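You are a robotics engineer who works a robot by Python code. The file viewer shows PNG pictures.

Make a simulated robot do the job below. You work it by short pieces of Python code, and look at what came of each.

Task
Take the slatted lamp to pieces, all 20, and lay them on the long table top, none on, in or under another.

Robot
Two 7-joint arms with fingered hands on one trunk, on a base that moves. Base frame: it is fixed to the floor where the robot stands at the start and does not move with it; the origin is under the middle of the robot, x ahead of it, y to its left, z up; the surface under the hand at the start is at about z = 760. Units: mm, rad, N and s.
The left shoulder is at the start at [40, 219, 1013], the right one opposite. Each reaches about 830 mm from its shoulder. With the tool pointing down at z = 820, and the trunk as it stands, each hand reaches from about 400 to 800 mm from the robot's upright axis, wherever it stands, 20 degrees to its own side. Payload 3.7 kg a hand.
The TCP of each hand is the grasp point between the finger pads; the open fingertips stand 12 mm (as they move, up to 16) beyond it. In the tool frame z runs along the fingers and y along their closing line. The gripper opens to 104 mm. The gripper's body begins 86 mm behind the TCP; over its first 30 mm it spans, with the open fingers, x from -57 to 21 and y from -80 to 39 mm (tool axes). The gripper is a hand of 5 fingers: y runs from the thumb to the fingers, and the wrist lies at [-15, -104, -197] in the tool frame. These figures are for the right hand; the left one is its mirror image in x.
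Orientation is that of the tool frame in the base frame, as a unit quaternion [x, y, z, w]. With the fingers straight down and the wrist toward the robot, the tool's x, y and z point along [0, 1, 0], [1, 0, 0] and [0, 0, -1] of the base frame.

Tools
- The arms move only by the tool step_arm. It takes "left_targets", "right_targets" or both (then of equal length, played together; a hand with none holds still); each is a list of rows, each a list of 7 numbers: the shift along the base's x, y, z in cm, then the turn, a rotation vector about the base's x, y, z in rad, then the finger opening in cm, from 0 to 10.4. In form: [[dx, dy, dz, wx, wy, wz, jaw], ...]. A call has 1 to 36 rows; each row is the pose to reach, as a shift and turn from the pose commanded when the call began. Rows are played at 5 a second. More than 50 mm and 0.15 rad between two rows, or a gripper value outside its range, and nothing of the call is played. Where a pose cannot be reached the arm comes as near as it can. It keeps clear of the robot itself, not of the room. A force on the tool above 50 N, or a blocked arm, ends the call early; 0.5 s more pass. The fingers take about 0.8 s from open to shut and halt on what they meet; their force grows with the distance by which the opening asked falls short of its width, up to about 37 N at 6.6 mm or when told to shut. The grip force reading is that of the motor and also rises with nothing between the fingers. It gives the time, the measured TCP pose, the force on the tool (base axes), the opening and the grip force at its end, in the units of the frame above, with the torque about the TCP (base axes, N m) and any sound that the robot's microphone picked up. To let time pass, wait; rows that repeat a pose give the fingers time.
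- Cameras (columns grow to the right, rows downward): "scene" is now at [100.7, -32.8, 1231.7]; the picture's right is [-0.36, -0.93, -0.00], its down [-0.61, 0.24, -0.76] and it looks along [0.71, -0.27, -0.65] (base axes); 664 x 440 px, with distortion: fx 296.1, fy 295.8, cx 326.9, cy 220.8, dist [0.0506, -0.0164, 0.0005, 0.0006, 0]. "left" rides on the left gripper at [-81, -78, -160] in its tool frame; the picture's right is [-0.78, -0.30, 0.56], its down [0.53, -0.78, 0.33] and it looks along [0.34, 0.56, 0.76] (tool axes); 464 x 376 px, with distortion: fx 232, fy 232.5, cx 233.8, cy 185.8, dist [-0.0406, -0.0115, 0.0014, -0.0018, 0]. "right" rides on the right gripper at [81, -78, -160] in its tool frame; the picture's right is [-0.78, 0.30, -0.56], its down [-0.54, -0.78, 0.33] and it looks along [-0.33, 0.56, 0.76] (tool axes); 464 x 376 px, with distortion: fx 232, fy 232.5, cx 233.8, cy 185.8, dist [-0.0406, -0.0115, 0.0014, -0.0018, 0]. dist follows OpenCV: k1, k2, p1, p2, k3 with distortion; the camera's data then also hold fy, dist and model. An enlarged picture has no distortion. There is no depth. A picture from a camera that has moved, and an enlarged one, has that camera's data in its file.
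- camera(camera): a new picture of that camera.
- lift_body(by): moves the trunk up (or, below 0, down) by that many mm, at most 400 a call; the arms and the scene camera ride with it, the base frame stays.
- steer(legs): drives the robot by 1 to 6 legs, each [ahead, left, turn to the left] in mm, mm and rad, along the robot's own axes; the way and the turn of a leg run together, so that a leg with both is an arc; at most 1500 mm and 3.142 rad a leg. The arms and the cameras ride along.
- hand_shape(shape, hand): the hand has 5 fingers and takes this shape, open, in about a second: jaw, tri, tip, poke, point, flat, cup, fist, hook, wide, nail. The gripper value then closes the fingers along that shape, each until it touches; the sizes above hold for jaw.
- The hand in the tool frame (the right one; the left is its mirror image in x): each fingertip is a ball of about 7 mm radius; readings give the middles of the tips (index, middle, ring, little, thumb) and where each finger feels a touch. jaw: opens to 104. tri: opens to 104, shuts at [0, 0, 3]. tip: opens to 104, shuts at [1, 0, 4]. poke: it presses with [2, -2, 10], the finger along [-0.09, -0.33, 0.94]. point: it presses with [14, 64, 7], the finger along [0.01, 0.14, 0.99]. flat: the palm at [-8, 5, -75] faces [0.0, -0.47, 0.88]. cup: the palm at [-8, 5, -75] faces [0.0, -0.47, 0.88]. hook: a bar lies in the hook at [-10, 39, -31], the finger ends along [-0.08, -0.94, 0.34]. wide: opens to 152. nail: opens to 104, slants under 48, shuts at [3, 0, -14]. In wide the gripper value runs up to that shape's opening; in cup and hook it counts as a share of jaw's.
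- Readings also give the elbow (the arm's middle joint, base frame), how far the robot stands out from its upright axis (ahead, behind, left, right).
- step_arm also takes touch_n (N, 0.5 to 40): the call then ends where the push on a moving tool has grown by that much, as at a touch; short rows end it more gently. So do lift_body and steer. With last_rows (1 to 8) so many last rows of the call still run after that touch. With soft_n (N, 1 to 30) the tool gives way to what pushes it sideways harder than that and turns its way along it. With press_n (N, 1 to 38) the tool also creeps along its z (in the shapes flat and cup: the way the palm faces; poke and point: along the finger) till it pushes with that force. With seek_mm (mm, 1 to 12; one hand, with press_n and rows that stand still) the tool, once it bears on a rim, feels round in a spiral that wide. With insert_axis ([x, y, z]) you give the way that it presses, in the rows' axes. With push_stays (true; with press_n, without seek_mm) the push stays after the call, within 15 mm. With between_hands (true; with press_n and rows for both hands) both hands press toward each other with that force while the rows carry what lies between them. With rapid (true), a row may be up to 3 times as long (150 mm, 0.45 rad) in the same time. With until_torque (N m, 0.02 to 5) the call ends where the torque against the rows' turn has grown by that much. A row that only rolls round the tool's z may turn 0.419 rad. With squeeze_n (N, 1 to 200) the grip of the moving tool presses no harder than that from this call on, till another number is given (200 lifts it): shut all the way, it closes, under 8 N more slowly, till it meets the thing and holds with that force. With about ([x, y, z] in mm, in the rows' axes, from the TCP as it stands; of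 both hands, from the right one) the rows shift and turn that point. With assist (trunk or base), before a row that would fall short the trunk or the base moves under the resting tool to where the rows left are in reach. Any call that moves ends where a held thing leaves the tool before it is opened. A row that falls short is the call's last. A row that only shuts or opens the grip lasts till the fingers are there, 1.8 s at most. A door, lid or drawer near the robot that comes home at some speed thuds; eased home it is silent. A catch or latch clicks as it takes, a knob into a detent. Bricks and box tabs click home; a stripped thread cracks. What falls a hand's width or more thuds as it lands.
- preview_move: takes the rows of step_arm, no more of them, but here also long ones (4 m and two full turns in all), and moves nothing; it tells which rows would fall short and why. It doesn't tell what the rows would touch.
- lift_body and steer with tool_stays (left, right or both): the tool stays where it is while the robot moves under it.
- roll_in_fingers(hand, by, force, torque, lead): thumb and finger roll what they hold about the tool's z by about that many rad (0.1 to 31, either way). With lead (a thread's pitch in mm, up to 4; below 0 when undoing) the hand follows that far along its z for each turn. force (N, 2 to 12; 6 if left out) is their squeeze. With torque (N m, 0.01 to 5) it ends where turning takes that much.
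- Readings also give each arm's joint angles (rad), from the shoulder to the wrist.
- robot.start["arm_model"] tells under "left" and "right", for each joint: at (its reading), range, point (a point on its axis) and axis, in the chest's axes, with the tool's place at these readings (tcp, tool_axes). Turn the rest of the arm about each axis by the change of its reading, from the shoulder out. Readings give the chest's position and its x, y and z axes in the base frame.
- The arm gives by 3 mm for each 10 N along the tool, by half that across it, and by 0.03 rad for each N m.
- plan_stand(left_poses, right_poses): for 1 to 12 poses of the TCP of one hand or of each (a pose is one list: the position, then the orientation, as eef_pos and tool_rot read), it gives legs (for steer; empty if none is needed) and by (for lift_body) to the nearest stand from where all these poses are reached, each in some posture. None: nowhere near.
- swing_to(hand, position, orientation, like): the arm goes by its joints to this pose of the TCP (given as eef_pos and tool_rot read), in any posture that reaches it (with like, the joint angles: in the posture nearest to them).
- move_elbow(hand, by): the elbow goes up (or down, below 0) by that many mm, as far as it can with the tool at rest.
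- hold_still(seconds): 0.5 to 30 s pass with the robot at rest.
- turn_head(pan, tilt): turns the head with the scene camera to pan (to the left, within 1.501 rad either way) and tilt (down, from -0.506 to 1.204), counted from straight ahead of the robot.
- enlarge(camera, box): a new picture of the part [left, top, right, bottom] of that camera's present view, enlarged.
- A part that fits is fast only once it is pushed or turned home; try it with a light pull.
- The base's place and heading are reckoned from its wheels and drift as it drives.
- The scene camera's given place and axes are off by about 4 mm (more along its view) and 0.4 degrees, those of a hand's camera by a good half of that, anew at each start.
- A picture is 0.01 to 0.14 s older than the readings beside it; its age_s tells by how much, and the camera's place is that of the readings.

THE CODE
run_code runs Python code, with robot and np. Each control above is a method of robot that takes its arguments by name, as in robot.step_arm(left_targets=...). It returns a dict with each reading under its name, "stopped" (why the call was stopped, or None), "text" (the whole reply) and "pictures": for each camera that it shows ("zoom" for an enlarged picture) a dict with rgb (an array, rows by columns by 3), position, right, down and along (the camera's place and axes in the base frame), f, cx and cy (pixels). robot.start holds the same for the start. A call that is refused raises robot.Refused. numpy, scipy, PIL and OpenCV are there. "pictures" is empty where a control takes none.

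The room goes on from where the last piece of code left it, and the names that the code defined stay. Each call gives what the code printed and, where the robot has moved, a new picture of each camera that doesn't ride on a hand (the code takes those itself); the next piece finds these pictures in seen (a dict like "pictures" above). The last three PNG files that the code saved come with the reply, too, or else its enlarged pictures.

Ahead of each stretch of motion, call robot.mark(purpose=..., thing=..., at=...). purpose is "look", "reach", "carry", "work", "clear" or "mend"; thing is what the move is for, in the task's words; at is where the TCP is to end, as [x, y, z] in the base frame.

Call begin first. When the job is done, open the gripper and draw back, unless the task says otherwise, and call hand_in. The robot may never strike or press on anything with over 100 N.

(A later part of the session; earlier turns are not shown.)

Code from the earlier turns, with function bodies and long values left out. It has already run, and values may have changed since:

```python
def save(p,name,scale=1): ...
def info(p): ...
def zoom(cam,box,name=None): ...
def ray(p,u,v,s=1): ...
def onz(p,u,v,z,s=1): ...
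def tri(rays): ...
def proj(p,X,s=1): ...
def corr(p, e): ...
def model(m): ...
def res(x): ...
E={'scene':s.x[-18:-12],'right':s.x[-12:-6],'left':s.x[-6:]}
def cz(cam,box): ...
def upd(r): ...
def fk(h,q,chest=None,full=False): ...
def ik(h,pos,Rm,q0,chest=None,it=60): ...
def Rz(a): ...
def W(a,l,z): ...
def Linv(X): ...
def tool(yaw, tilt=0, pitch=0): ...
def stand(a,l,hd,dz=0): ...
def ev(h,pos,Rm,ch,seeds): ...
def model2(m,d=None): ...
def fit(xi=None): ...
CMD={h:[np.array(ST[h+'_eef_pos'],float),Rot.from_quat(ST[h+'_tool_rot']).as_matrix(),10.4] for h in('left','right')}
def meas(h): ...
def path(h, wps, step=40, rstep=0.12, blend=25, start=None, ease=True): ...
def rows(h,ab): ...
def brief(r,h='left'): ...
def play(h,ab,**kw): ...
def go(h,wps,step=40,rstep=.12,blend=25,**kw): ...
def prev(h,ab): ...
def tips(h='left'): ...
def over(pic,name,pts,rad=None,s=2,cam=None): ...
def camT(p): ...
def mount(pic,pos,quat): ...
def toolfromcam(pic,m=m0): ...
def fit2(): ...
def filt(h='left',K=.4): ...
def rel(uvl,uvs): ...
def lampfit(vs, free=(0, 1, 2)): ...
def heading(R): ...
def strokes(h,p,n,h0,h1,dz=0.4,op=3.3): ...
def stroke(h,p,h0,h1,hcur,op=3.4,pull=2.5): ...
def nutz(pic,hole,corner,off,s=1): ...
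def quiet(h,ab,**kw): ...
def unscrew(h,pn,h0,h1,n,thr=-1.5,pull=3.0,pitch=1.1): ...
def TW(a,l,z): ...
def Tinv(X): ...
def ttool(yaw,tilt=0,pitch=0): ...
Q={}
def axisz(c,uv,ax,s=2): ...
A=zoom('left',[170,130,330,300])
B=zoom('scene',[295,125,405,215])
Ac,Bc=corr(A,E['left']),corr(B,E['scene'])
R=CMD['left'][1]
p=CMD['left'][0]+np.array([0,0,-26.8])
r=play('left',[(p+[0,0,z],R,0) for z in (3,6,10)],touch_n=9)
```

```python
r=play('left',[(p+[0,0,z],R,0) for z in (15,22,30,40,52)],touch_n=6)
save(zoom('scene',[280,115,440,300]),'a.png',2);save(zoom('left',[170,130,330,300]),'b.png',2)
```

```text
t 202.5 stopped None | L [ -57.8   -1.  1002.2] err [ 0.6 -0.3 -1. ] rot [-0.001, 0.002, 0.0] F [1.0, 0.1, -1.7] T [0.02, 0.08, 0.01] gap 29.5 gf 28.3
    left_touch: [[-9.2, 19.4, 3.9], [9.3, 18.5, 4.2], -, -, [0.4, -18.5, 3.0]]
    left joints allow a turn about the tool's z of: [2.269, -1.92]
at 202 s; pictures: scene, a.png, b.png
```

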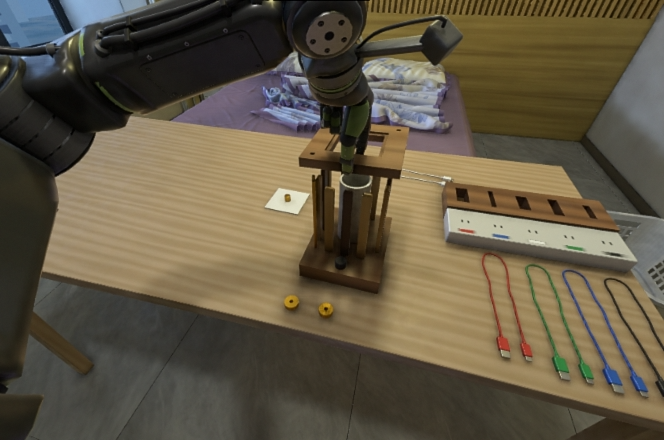

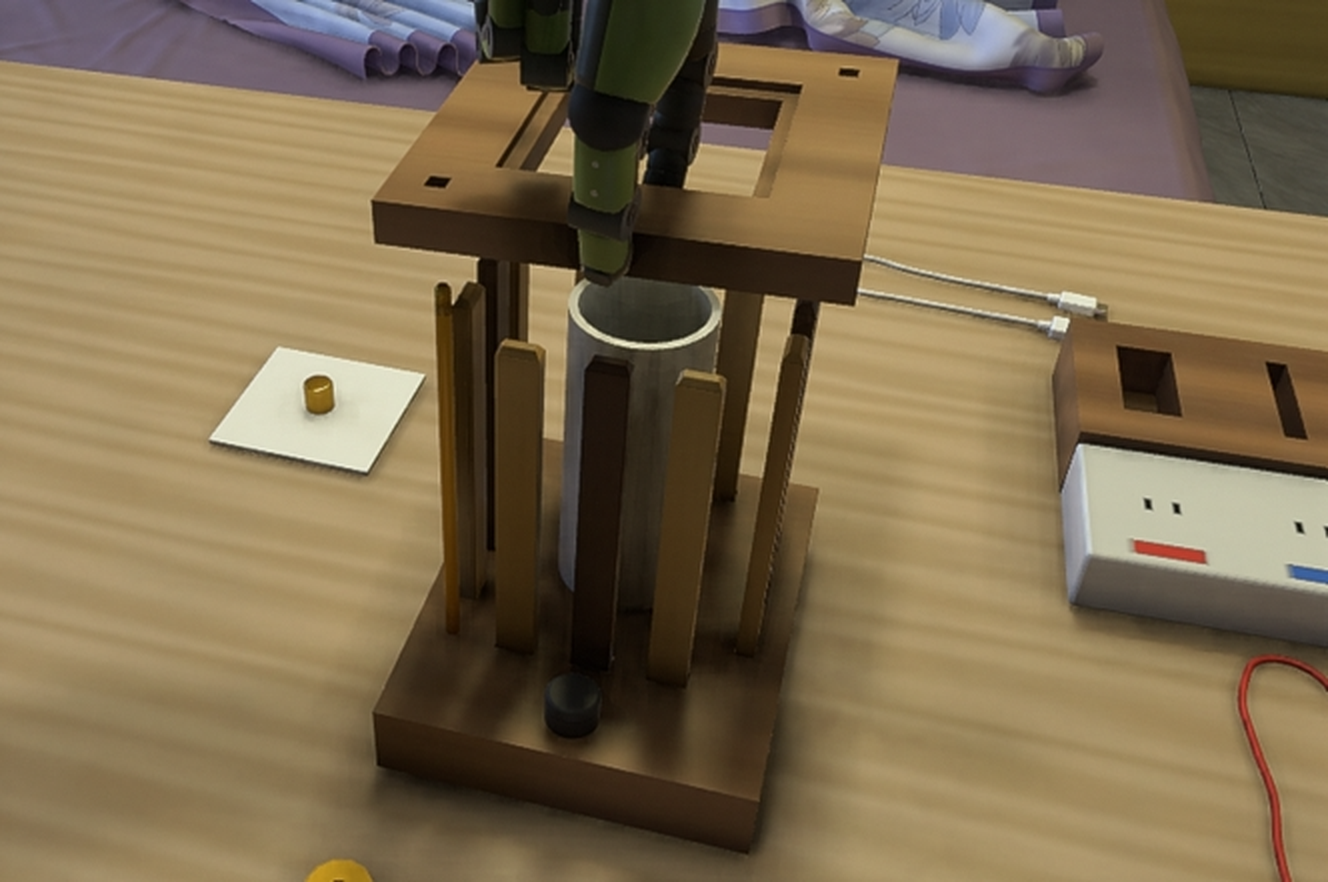

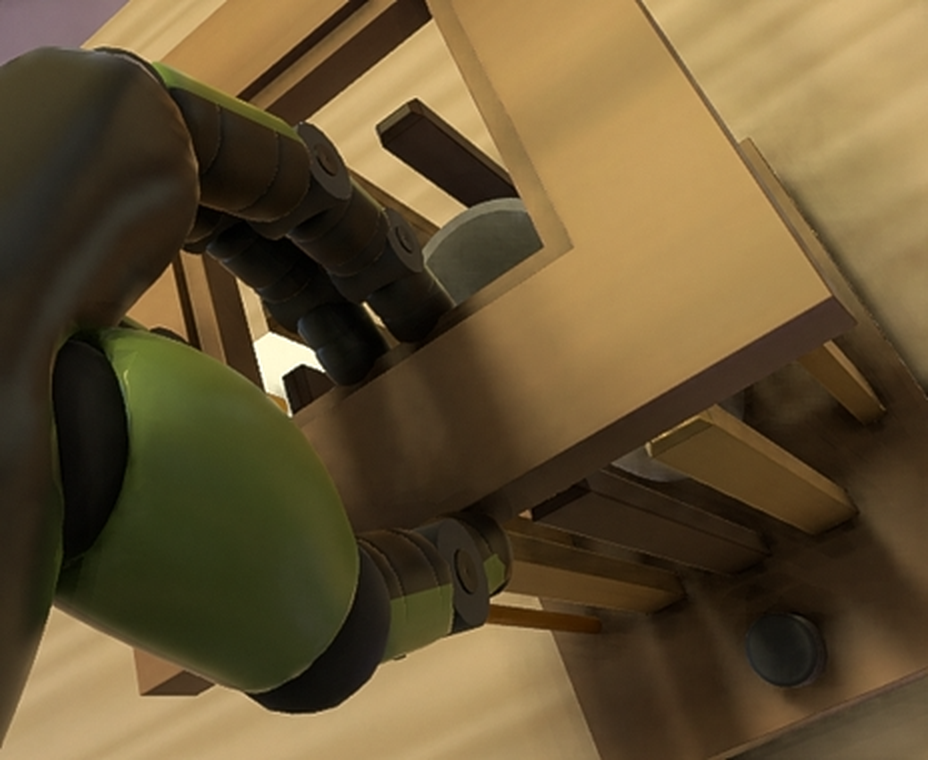

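```python
ab=path('left',[(TW(-30,120,1015),ttool(0),0),(TW(30,250,985),ttool(0),0),(TW(90,340,880),ttool(0),0),(TW(92,342,788),ttool(0),0)],step=40,blend=40)
r=prev('left',ab)
if 'every row' in r['text']:
    r=play('left',ab)
    r=go('left',[(TW(92,342,770),None,0)],step=6,touch_n=4)
    save(zoom('scene',[130,140,290,250]),'a.png',2);save(robot.camera(camera='left')['pictures']['left'],'b.png',2)
```

```text
every row is in reach
left fingertips at the last pose, as now bent (base frame): [[767.0, -26.0, 783.0], [774.0, -10.0, 783.0], [754.0, 15.0, 852.0], [758.0, 26.0, 859.0], [727.0, -1.0, 785.0]]
t 206.2 stopped None | L [ 80.8 340.7 788.2] err [-0.6 -1.   0.2] rot [0.001, -0.002, 0.005] F [0.3, 0.2, -1.8] T [0.05, 0.12, 0.03] gap 28.7 gf 28.1
    left_touch: [[-8.9, 19.0, 4.1], [8.2, 18.4, 4.2], -, -, [-0.1, -18.8, 2.9]]
    left joints allow a turn about the tool's z of: [0.524, -1.396]
t 208.0 stopped stopped in row 4 (left hand): the force on the tool changed by as much as was asked; the commanded pose now lies on the row's line, as far along as the tool got | L [ 80.9 342.2 772.7] err [0. 0. 0.] rot [0.0, -0.007, 0.001] F [0.1, -0.4, 1.5] T [-0.02, -0.06, 0.03] gap 28.5 gf 27.8
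    left_touch: [[-9.7, 18.7, 4.6], [9.6, 19.2, 5.0], -, -, [0.1, -18.6, 2.0]]
    left joints allow a turn about the tool's z of: [0.524, -1.396]
    stopped in row 4 (left hand): the force on the tool changed by as much as was asked; the commanded pose now lies on the row's line, as far along as the tool got
at 208 s; pictures: scene, a.png, b.png
```

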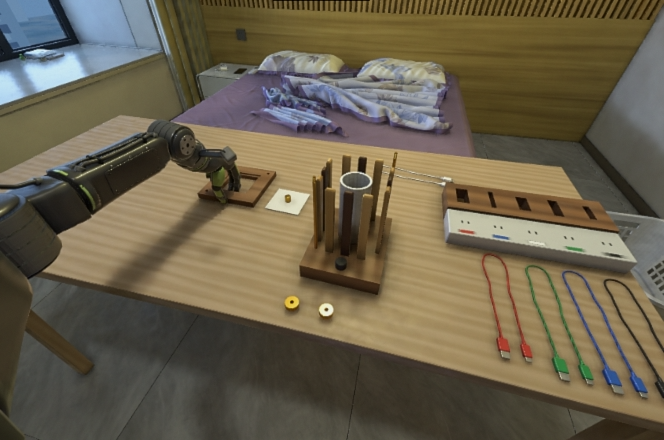

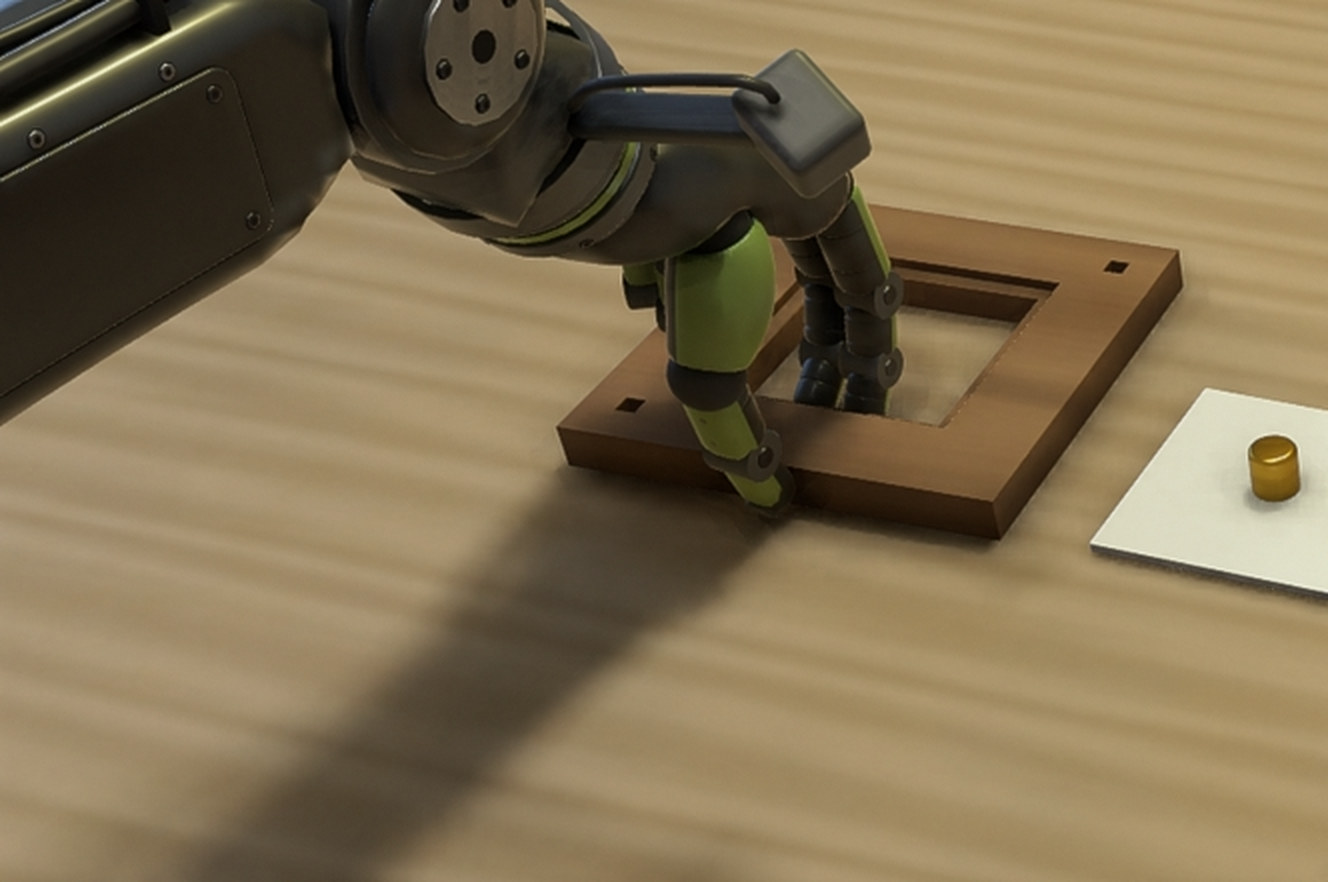

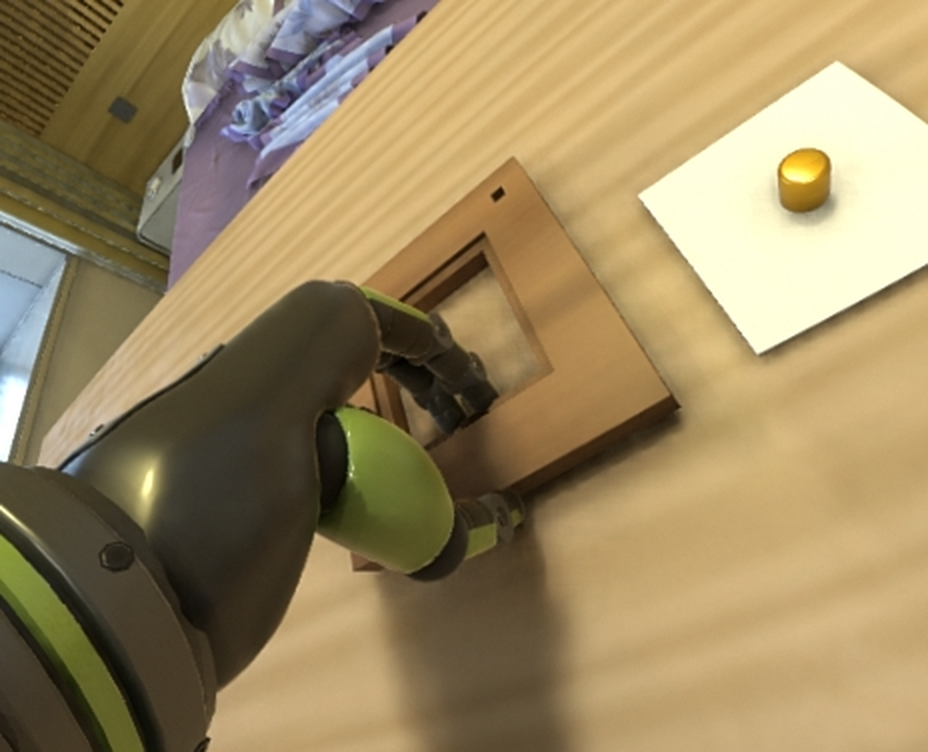

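```python
ZT=760.5
Z6=zoom('scene',[305,145,410,220]);Z7=zoom('scene',[295,205,400,295]);save(Z6,'a.png',2);save(Z7,'b.png',2)
R2=robot.camera(camera='right')['pictures']['right'];Z8=zoom('right',[0,0,90,120]);save(Z8,'c.png',2)
```

```text
at 208 s; pictures: a.png, b.png, c.png
```

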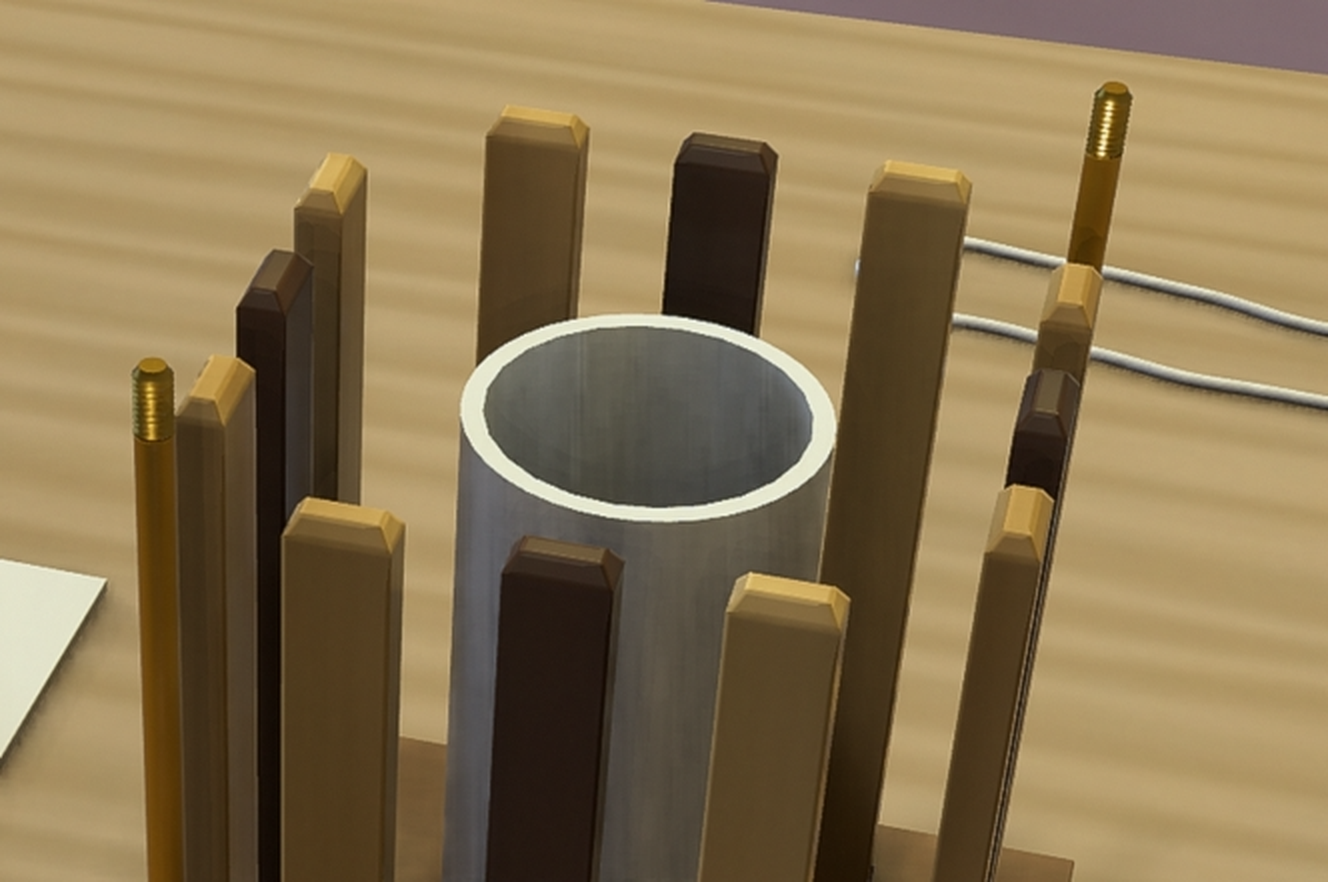

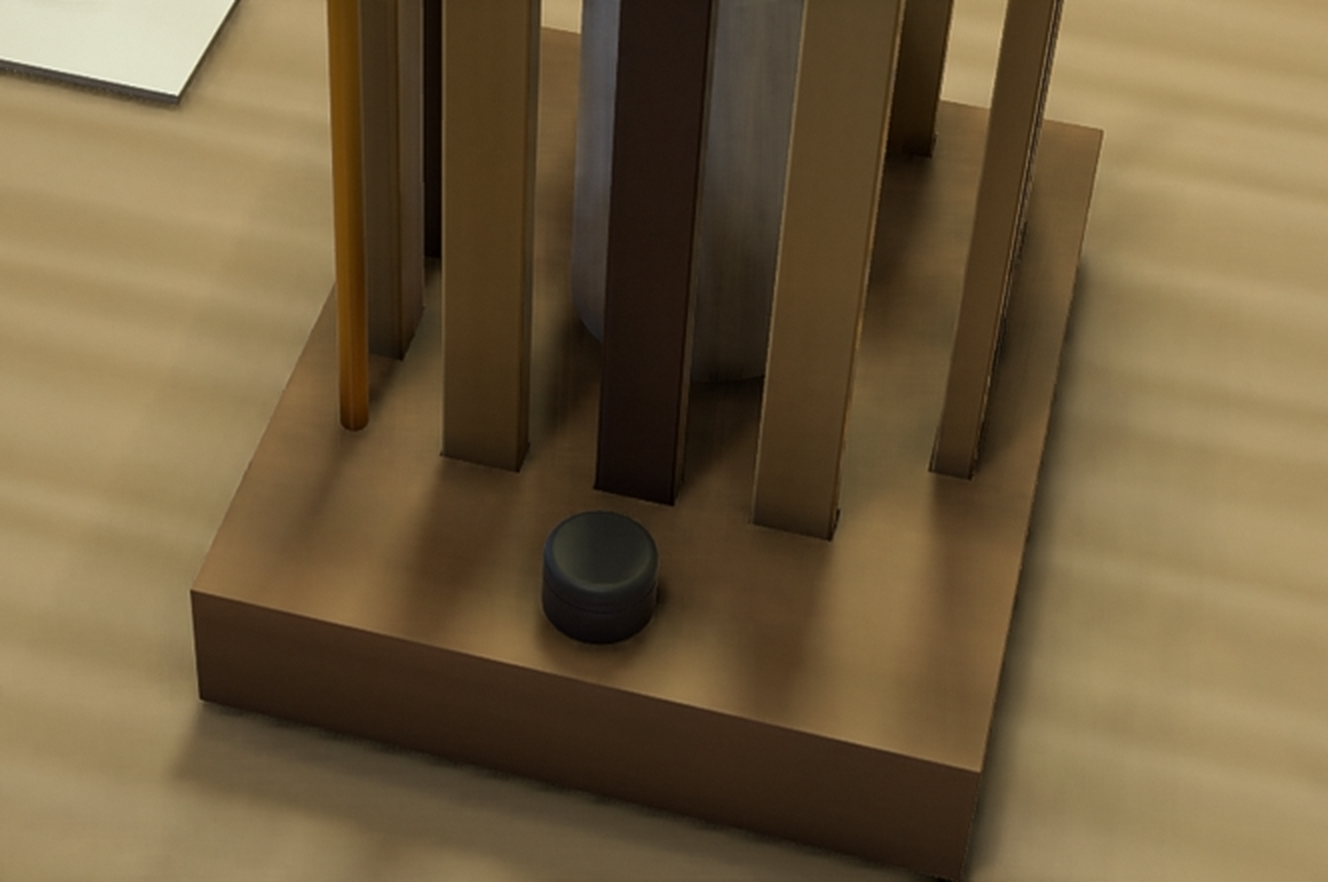

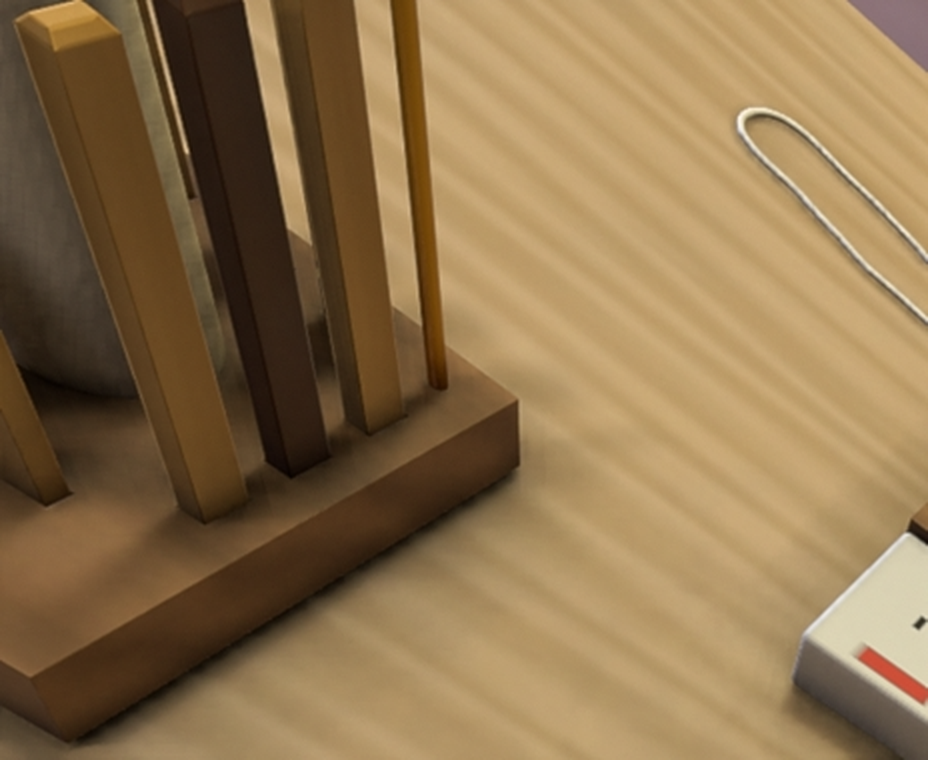

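```python
Z6c=corr(Z6,E['scene']);Z7c=corr(Z7,E['scene'])
tops={'F1':(345,506),'F2':(563,546),'F3':(790,584),'B1':(541,113),'B2':(728,139),'B3':(921,169),'L1':(215,378),'L2':(275,270),'L3':(333,172),'R1':(1020,510),'R2':(1048,392),'R3':(1075,283)}
nom={'F1':(-60,32.2),'F2':(-60,0),'F3':(-60,-32.2),'B1':(60,32.2),'B2':(60,0),'B3':(60,-32.2),'L1':(-32.2,60),'L2':(0,60),'L3':(32.2,60),'R1':(-32.2,-60),'R2':(0,-60),'R3':(32.2,-60)}
print([round(axisz(Z6c,tops[k],W(*nom[k],0))[2],1) for k in tops])
print('rods',axisz(Z6c,(152,364),W(-60.3,60.3,0))[2],axisz(Z6c,(1114,87),W(60.3,-60.3,0))[2])
for k in tops: print(k,Linv(onz(Z6c,*tops[k],946,2)),nom[k])
print('tube',Linv(axisz(Z6c,(648,414),W(0,0,0))),np.linalg.norm(onz(Z6c,461,410,931,2)-onz(Z6c,836,424,931,2)),np.linalg.norm(onz(Z6c,485,410,931,2)-onz(Z6c,812,424,931,2)))
for n,uv in dict(NL=(191,591),NR=(981,772),FR=(1103,129),rod=(354,421),s1l=(441,455),s1r=(519,472),s1rb=(530,443),R1l=(929,470),R1r=(971,479)).items(): print(n,Linv(onz(Z7c,*uv,794.5,2)))
print(tri([ray(Z6c,1020,510,2),ray(corr(Z8,E['right']),62,12,2)]),Linv(tri([ray(Z6c,1020,510,2),ray(corr(Z8,E['right']),62,12,2)])[0]))
```

```text
[np.float64(947.7), np.float64(947.2), np.float64(947.3), np.float64(947.3), np.float64(947.4), np.float64(947.0), np.float64(946.9), np.float64(946.9), np.float64(946.7), np.float64(946.6), np.float64(946.4), np.float64(946.5)]
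rods 966.3399377715037 965.8035553131388
F1 [-57.3  32.  946. ] (-60, 32.2)
F2 [-58.2   0.  946. ] (-60, 0)
F3 [-58.2 -32.1 946. ] (-60, -32.2)
B1 [ 62.6  31.2 946. ] (60, 32.2)
B2 [ 62.8  -0.5 946. ] (60, 0)
B3 [ 61.9 -32.6 946. ] (60, -32.2)
L1 [-30.6  59.5 946. ] (-32.2, 60)
L2 [  1.7  59.7 946. ] (0, 60)
L3 [ 33.8  59.2 946. ] (32.2, 60)
R1 [-31.3 -60.4 946. ] (-32.2, -60)
R2 [  0.7 -60.6 946. ] (0, -60)
R3 [ 33.1 -60.9 946. ] (32.2, -60)
tube [  0.2  -1.  931.5] 58.01138492846206 50.581932516993376
NL [-110.3   77.   794.5]
NR [-110.6  -77.2  794.5]
FR [ 79.5 -77.7 794.5]
rod [-57.8  60.4 794.5]
s1l [-62.   40.4 794.5]
s1r [-62.1  23.9 794.5]
s1rb [-53.7  23.8 794.5]
R1l [-38.3 -56.  794.5]
R1r [-38.4 -64.6 794.5]
(array([ 484.4, -333.9,  945.4]), [np.float64(0.401242260717291), np.float64(0.4012422607174343)]) [-31.1 -60.6 945.4]
at 208 s; pictures: none, as the robot has not moved
```

```python
robot.mark(purpose='clear',thing='top frame of the lamp',at=TW(92,342,810).tolist())
p=CMD['left'][0].copy();R=CMD['left'][1]
r=play('left',[(p+[0,0,.5],R,4.6),(p+[0,0,7],R,5.4),(p+[0,0,32],R,5.6)])
robot.mark(purpose='reach',thing='white tube of the lamp',at=W(0,0,924).tolist())
ab=path('left',[(TW(70,270,920),ttool(-15),6.5),(W(20,120,1015),tool(-35),7.4),(W(0,-.5,1005),tool(-45),7.4),(W(0,-.5,962),tool(-45),7.4)],step=44,blend=35)
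r=prev('left',ab+[(W(0,0,1110),tool(-45),7.4)])
if 'every row' in r['text']:
    r=play('left',ab);print(r['left_fingertips'],r['left_joint angles'])
    A=zoom('left',[170,130,330,300]);B=zoom('scene',[295,125,405,215]);save(A,'a.png',2);save(B,'b.png',2)
```

```text
t 209.8 stopped None | L [ 79.9 343.1 804.6] err [-0.6  1.3 -0.1] rot [0.003, -0.001, 0.002] F [1.0, 0.7, 0.0] T [0.03, 0.05, -0.01] gap 55.5 gf 0.0
    left joints allow a turn about the tool's z of: [0.524, -1.571]
every row is in reach
left fingertips at the last pose, as now bent (base frame): [[541.0, -327.0, 1105.0], [558.0, -320.0, 1105.0], [558.0, -275.0, 1164.0], [568.0, -270.0, 1171.0], [524.0, -257.0, 1106.0]]
t 212.9 stopped None | L [  0.3  -3.  960.4] err [-0.8 -2.4 -1.6] rot [0.006, -0.001, -0.0] F [0.5, 1.0, 0.0] T [-0.03, 0.0, 0.01] gap 72.7 gf 0.0
    left joints allow a turn about the tool's z of: [1.222, -2.443]
[[-9.1, 44.0, 3.4], [8.3, 43.5, 3.5], [24.5, -6.6, -54.9], [35.6, -8.4, -62.0], [0.1, -45.2, 2.3]] [1.691, 0.555, -1.29, 1.417, 1.574, -1.288, 0.073]
at 213 s; pictures: scene, a.png, b.png
```

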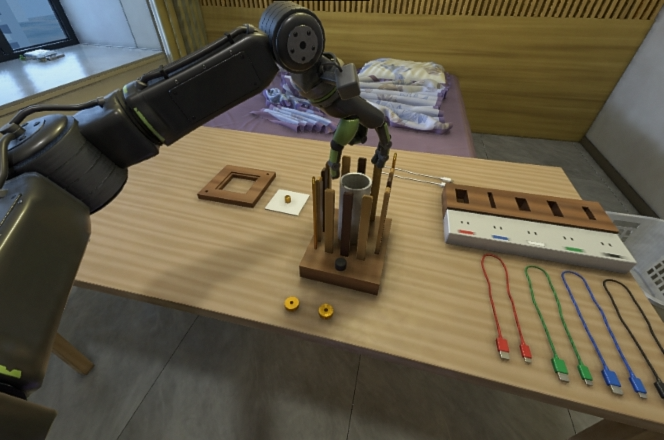

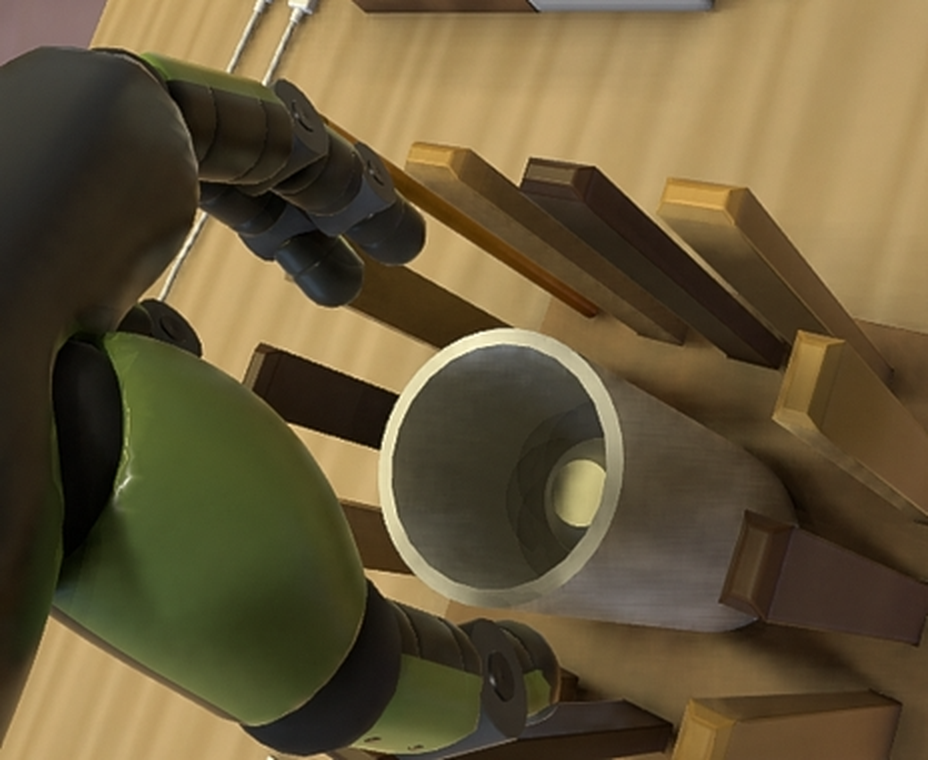

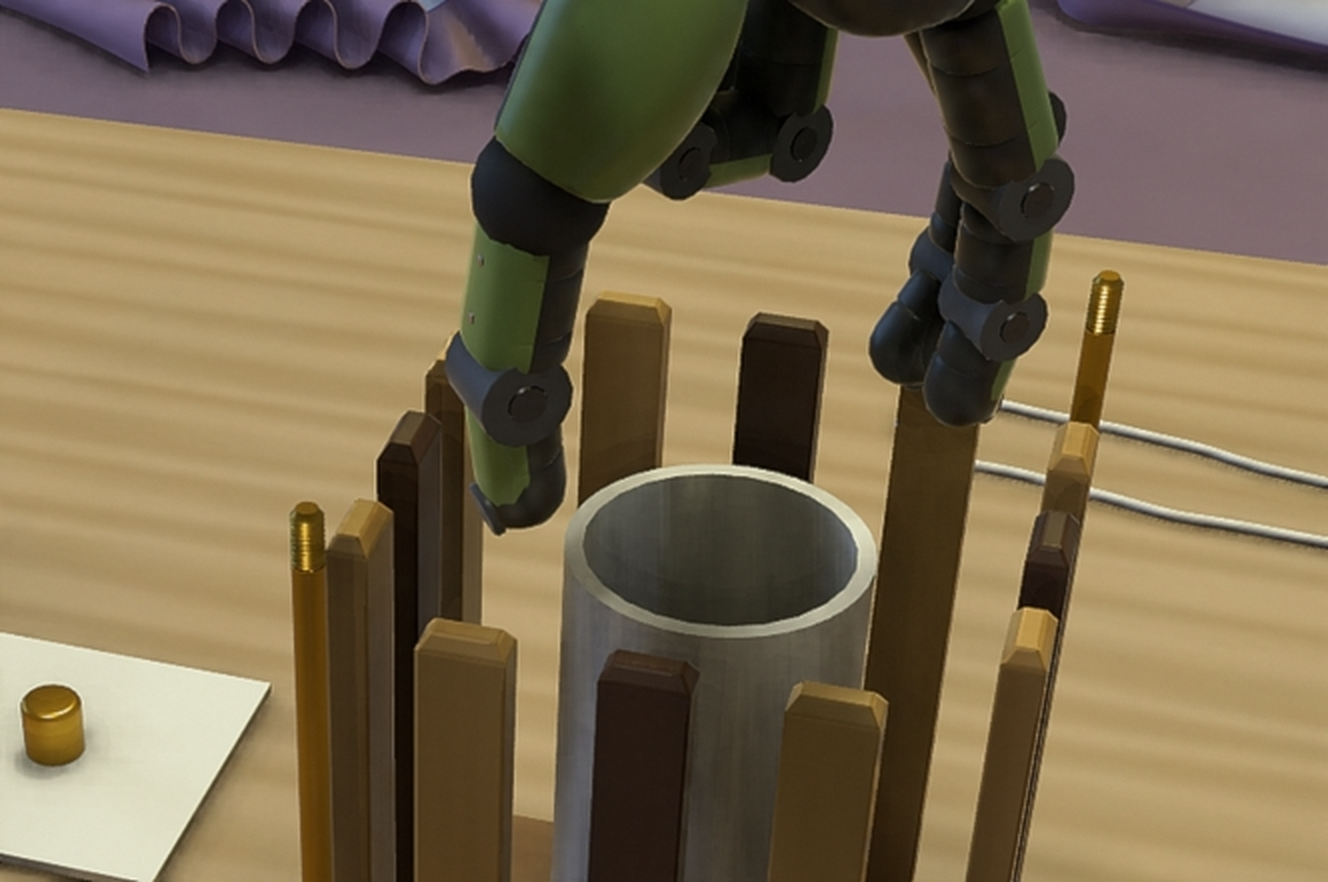

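```python
Ac,Bc=corr(A,E['left']),corr(B,E['scene']);R=CMD['left'][1]
for n,a,b in [('idx',(392,231),(961,388)),('mid',(331,273),(904,350)),('thumb',(516,662),(525,488)),('tube',(502,467),(721,549)),('R3',(433,152),(1074,438)),('R2',(552,172),(1054,530)),('R1',(698,193),(1030,627)),('F3',(800,376),(838,692)),('F2',(745,560),(650,660))]:
    X,e=rel(a,b);Q[n]=X;print(n,Linv(X),R.T@(X-CMD['left'][0]),np.array(e))
print(Linv(toolfromcam(A)[0]),Linv(CMD['left'][0]))
print('puck',Linv(axisz(Ac,(582,494),W(0,0,0))))
```

```text
idx [ 25.6 -39.3 957.4] [-9.3 45.5  4.6] [0.3 0.3]
mid [ 38.5 -27.1 956.5] [ 8.5 46.   5.5] [0.6 0.6]
thumb [-32.3  28.5 958.8] [ -2.4 -43.4   3.2] [0.2 0.2]
tube [ -3.7  -1.2 933.6] [-3.1 -2.1 28.4] [0.6 0.6]
R3 [ 29.5 -60.9 948.4] [-21.8  63.6  13.6] [0.4 0.4]
R2 [ -1.  -60.9 947.1] [-43.4  42.   14.9] [0.2 0.2]
R1 [-33.3 -60.7 947.7] [-66.1  19.1  14.3] [0.3 0.3]
F3 [-59.6 -32.2 946.5] [-64.6 -19.7  15.5] [0.1 0.1]
F2 [-59.4  -0.4 946.5] [-41.9 -42.1  15.5] [0. 0.]
[ -0.8  -1.4 961.9] [ -0.   -0.5 962. ]
puck [  0.   -0.5 885.4]
at 213 s; pictures: none, as the robot has not moved
```

```python
p=W(-0.3,0.6,926)
r=play('left',[(p+[0,0,26],R,7.3),(p+[0,0,13],R,7.1),(p+[0,0,4],R,7.0),(p,R,6.9),(p,R,0)],squeeze_n=12)
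robot.mark(purpose='carry',thing='white tube of the lamp',at=TW(-120,-170,892).tolist())
r=play('left',[(p+[0,0,z],R,0) for z in (4,10,18)],touch_n=7)
save(zoom('scene',[280,135,440,300]),'a.png',2);save(zoom('left',[170,130,330,300]),'b.png',2)
```

```text
t 216.2 stopped None | L [ -0.6  -0.5 925.7] err [-0.7 -0.9 -0.3] rot [0.006, -0.001, -0.0] F [-0.7, -0.4, 1.2] T [0.07, -0.03, 0.01] gap 49.5 gf 12.1
    left_touch: [[-7.6, 28.4, 4.2], [7.4, 28.1, 4.1], -, -, [0.2, -28.3, 2.4]]
    left joints allow a turn about the tool's z of: [1.396, -2.618]
t 217.4 stopped None | L [  0.1   1.6 942.8] err [ 0.7  0.7 -1.2] rot [0.006, -0.001, -0.0] F [0.3, 0.1, -1.8] T [0.02, -0.01, 0.01] gap 49.8 gf 12.4
    left_touch: [[-6.8, 27.9, 3.7], [8.4, 28.0, 4.0], -, -, [-0.2, -27.5, 2.8]]
    left joints allow a turn about the tool's z of: [1.222, -2.618]
at 217 s; pictures: scene, a.png, b.png
```

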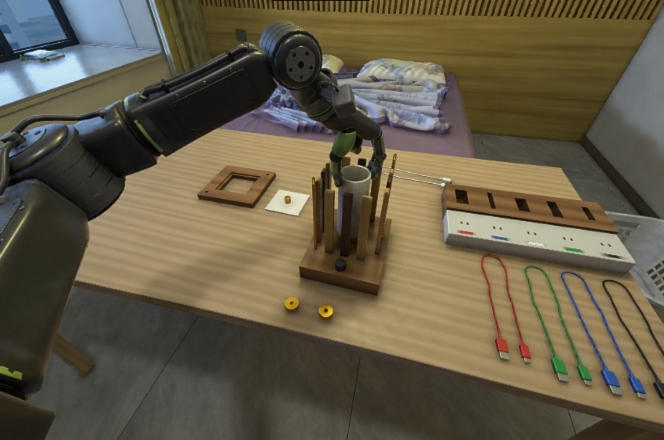

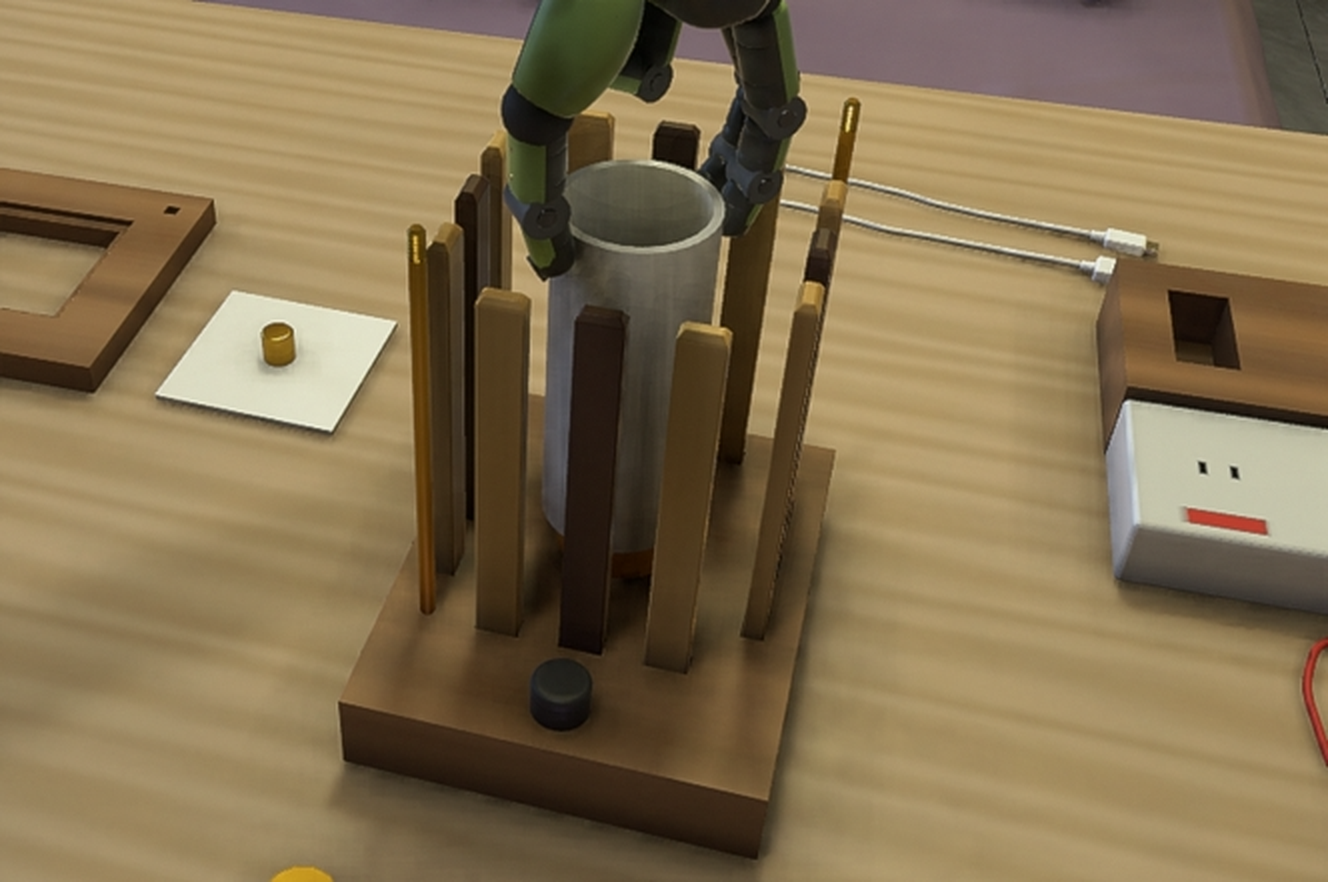

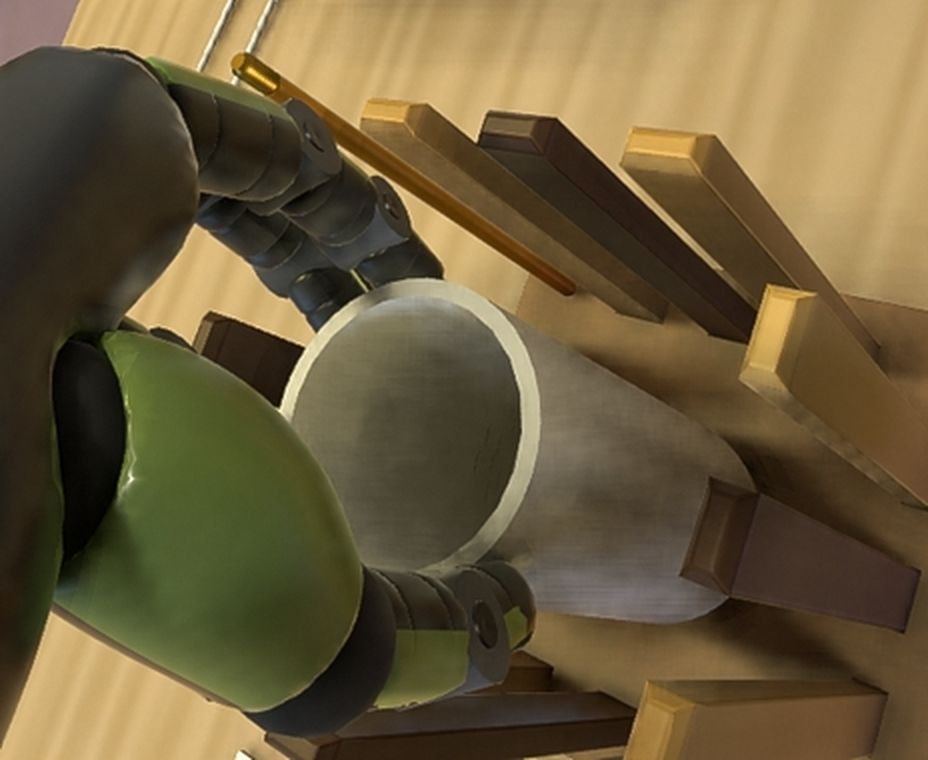

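```python
r=play('left',[(p+[0,0,z],R,0) for z in (30,50,75,100,125,150,168,178)])
save(zoom('scene',[280,105,440,300]),'a.png',2)
```

```text
t 219.5 stopped None | L [  -0.3    0.7 1102.7] err [ 0.   0.  -1.3] rot [0.006, -0.001, -0.0] F [0.1, 0.6, -0.5] T [-0.03, 0.02, -0.05] gap 49.8 gf 11.9
    left_touch: [[-5.8, 27.8, 4.4], [8.8, 28.0, 4.1], -, -, [-0.1, -27.6, 3.6]]
    left joints allow a turn about the tool's z of: [0.698, -2.094]
at 220 s; pictures: scene, a.png
```

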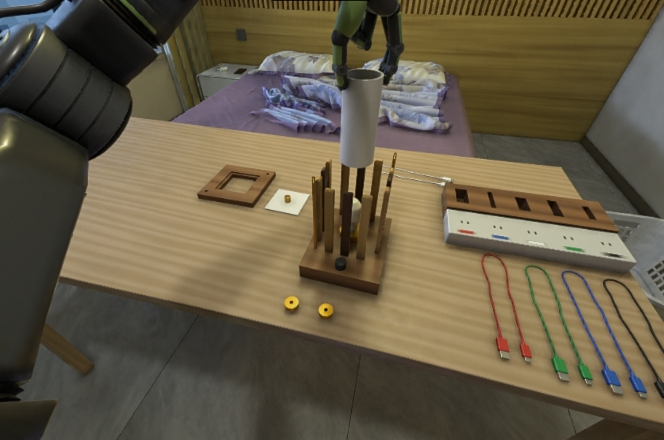

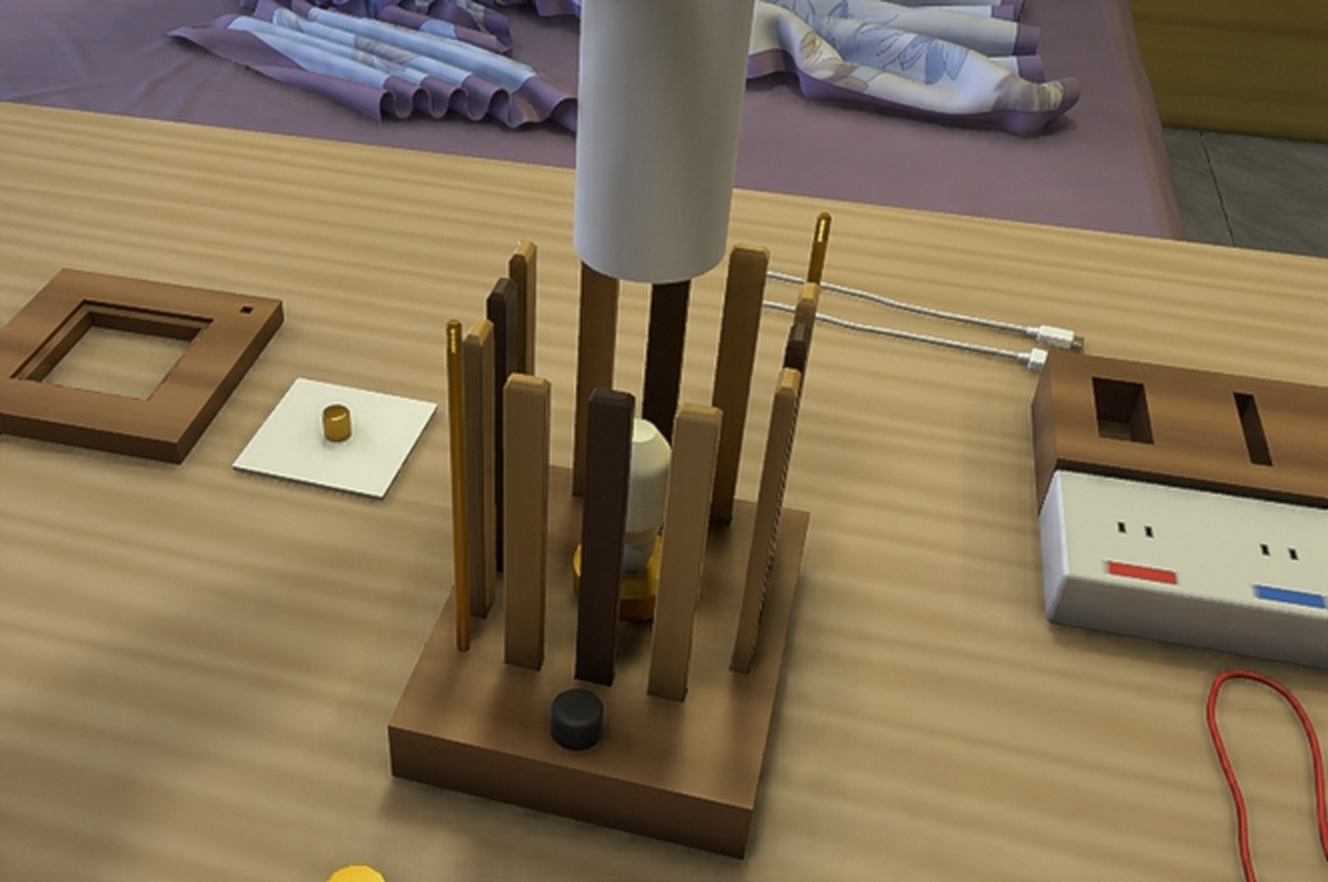

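```python
Zt=corr(zoom('scene',[280,105,440,300]),E['scene'])
zb=axisz(Zt,(648,281),W(-29*.99,-4,0))[2];print('tube bottom',zb)
ab=path('left',[(TW(-85,-115,1104),ttool(-47),0),(TW(-120,-170,1030),ttool(-47),0),(TW(-120,-170,908),ttool(-47),0)],step=40,blend=35)
r=prev('left',ab)
if 'every row' in r['text'] and zb>962:
    r=play('left',ab)
    r=go('left',[(TW(-120,-170,886),None,0)],step=6,touch_n=3.5)
    save(zoom('scene',[380,190,510,340]),'a.png',2)
```

```text
tube bottom 976.0319149182427
every row is in reach
left fingertips at the last pose, as now bent (base frame): [[364.0, -438.0, 903.0], [379.0, -432.0, 903.0], [382.0, -393.0, 973.0], [393.0, -387.0, 978.0], [348.0, -374.0, 904.0]]
t 222.2 stopped None | L [-115.4 -176.1  909. ] err [0.3 0.1 1. ] rot [-0.0, 0.002, -0.001] F [0.5, 0.5, -1.3] T [0.03, -0.02, -0.04] gap 49.4 gf 12.1
    left_touch: [[-6.8, 28.3, 4.0], [9.0, 27.8, 3.6], -, -, [0.6, -28.3, 2.7]]
    left joints allow a turn about the tool's z of: [2.094, -2.094]
t 223.9 stopped stopped in row 5 (left hand): the force on the tool changed by as much as was asked; the commanded pose now lies on the row's line, as far along as the tool got | L [-115.3 -176.   889.2] err [0. 0. 0.] rot [0.002, 0.0, 0.001] F [-0.3, -0.5, 0.7] T [0.04, 0.02, 0.01] gap 48.8 gf 11.9
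    left_touch: [[-6.9, 26.8, 4.5], [9.3, 28.5, 3.4], -, -, [0.4, -28.7, 2.8]]
    left joints allow a turn about the tool's z of: [2.094, -2.269]
    stopped in row 5 (left hand): the force on the tool changed by as much as was asked; the commanded pose now lies on the row's line, as far along as the tool got
at 224 s; pictures: scene, a.png
```

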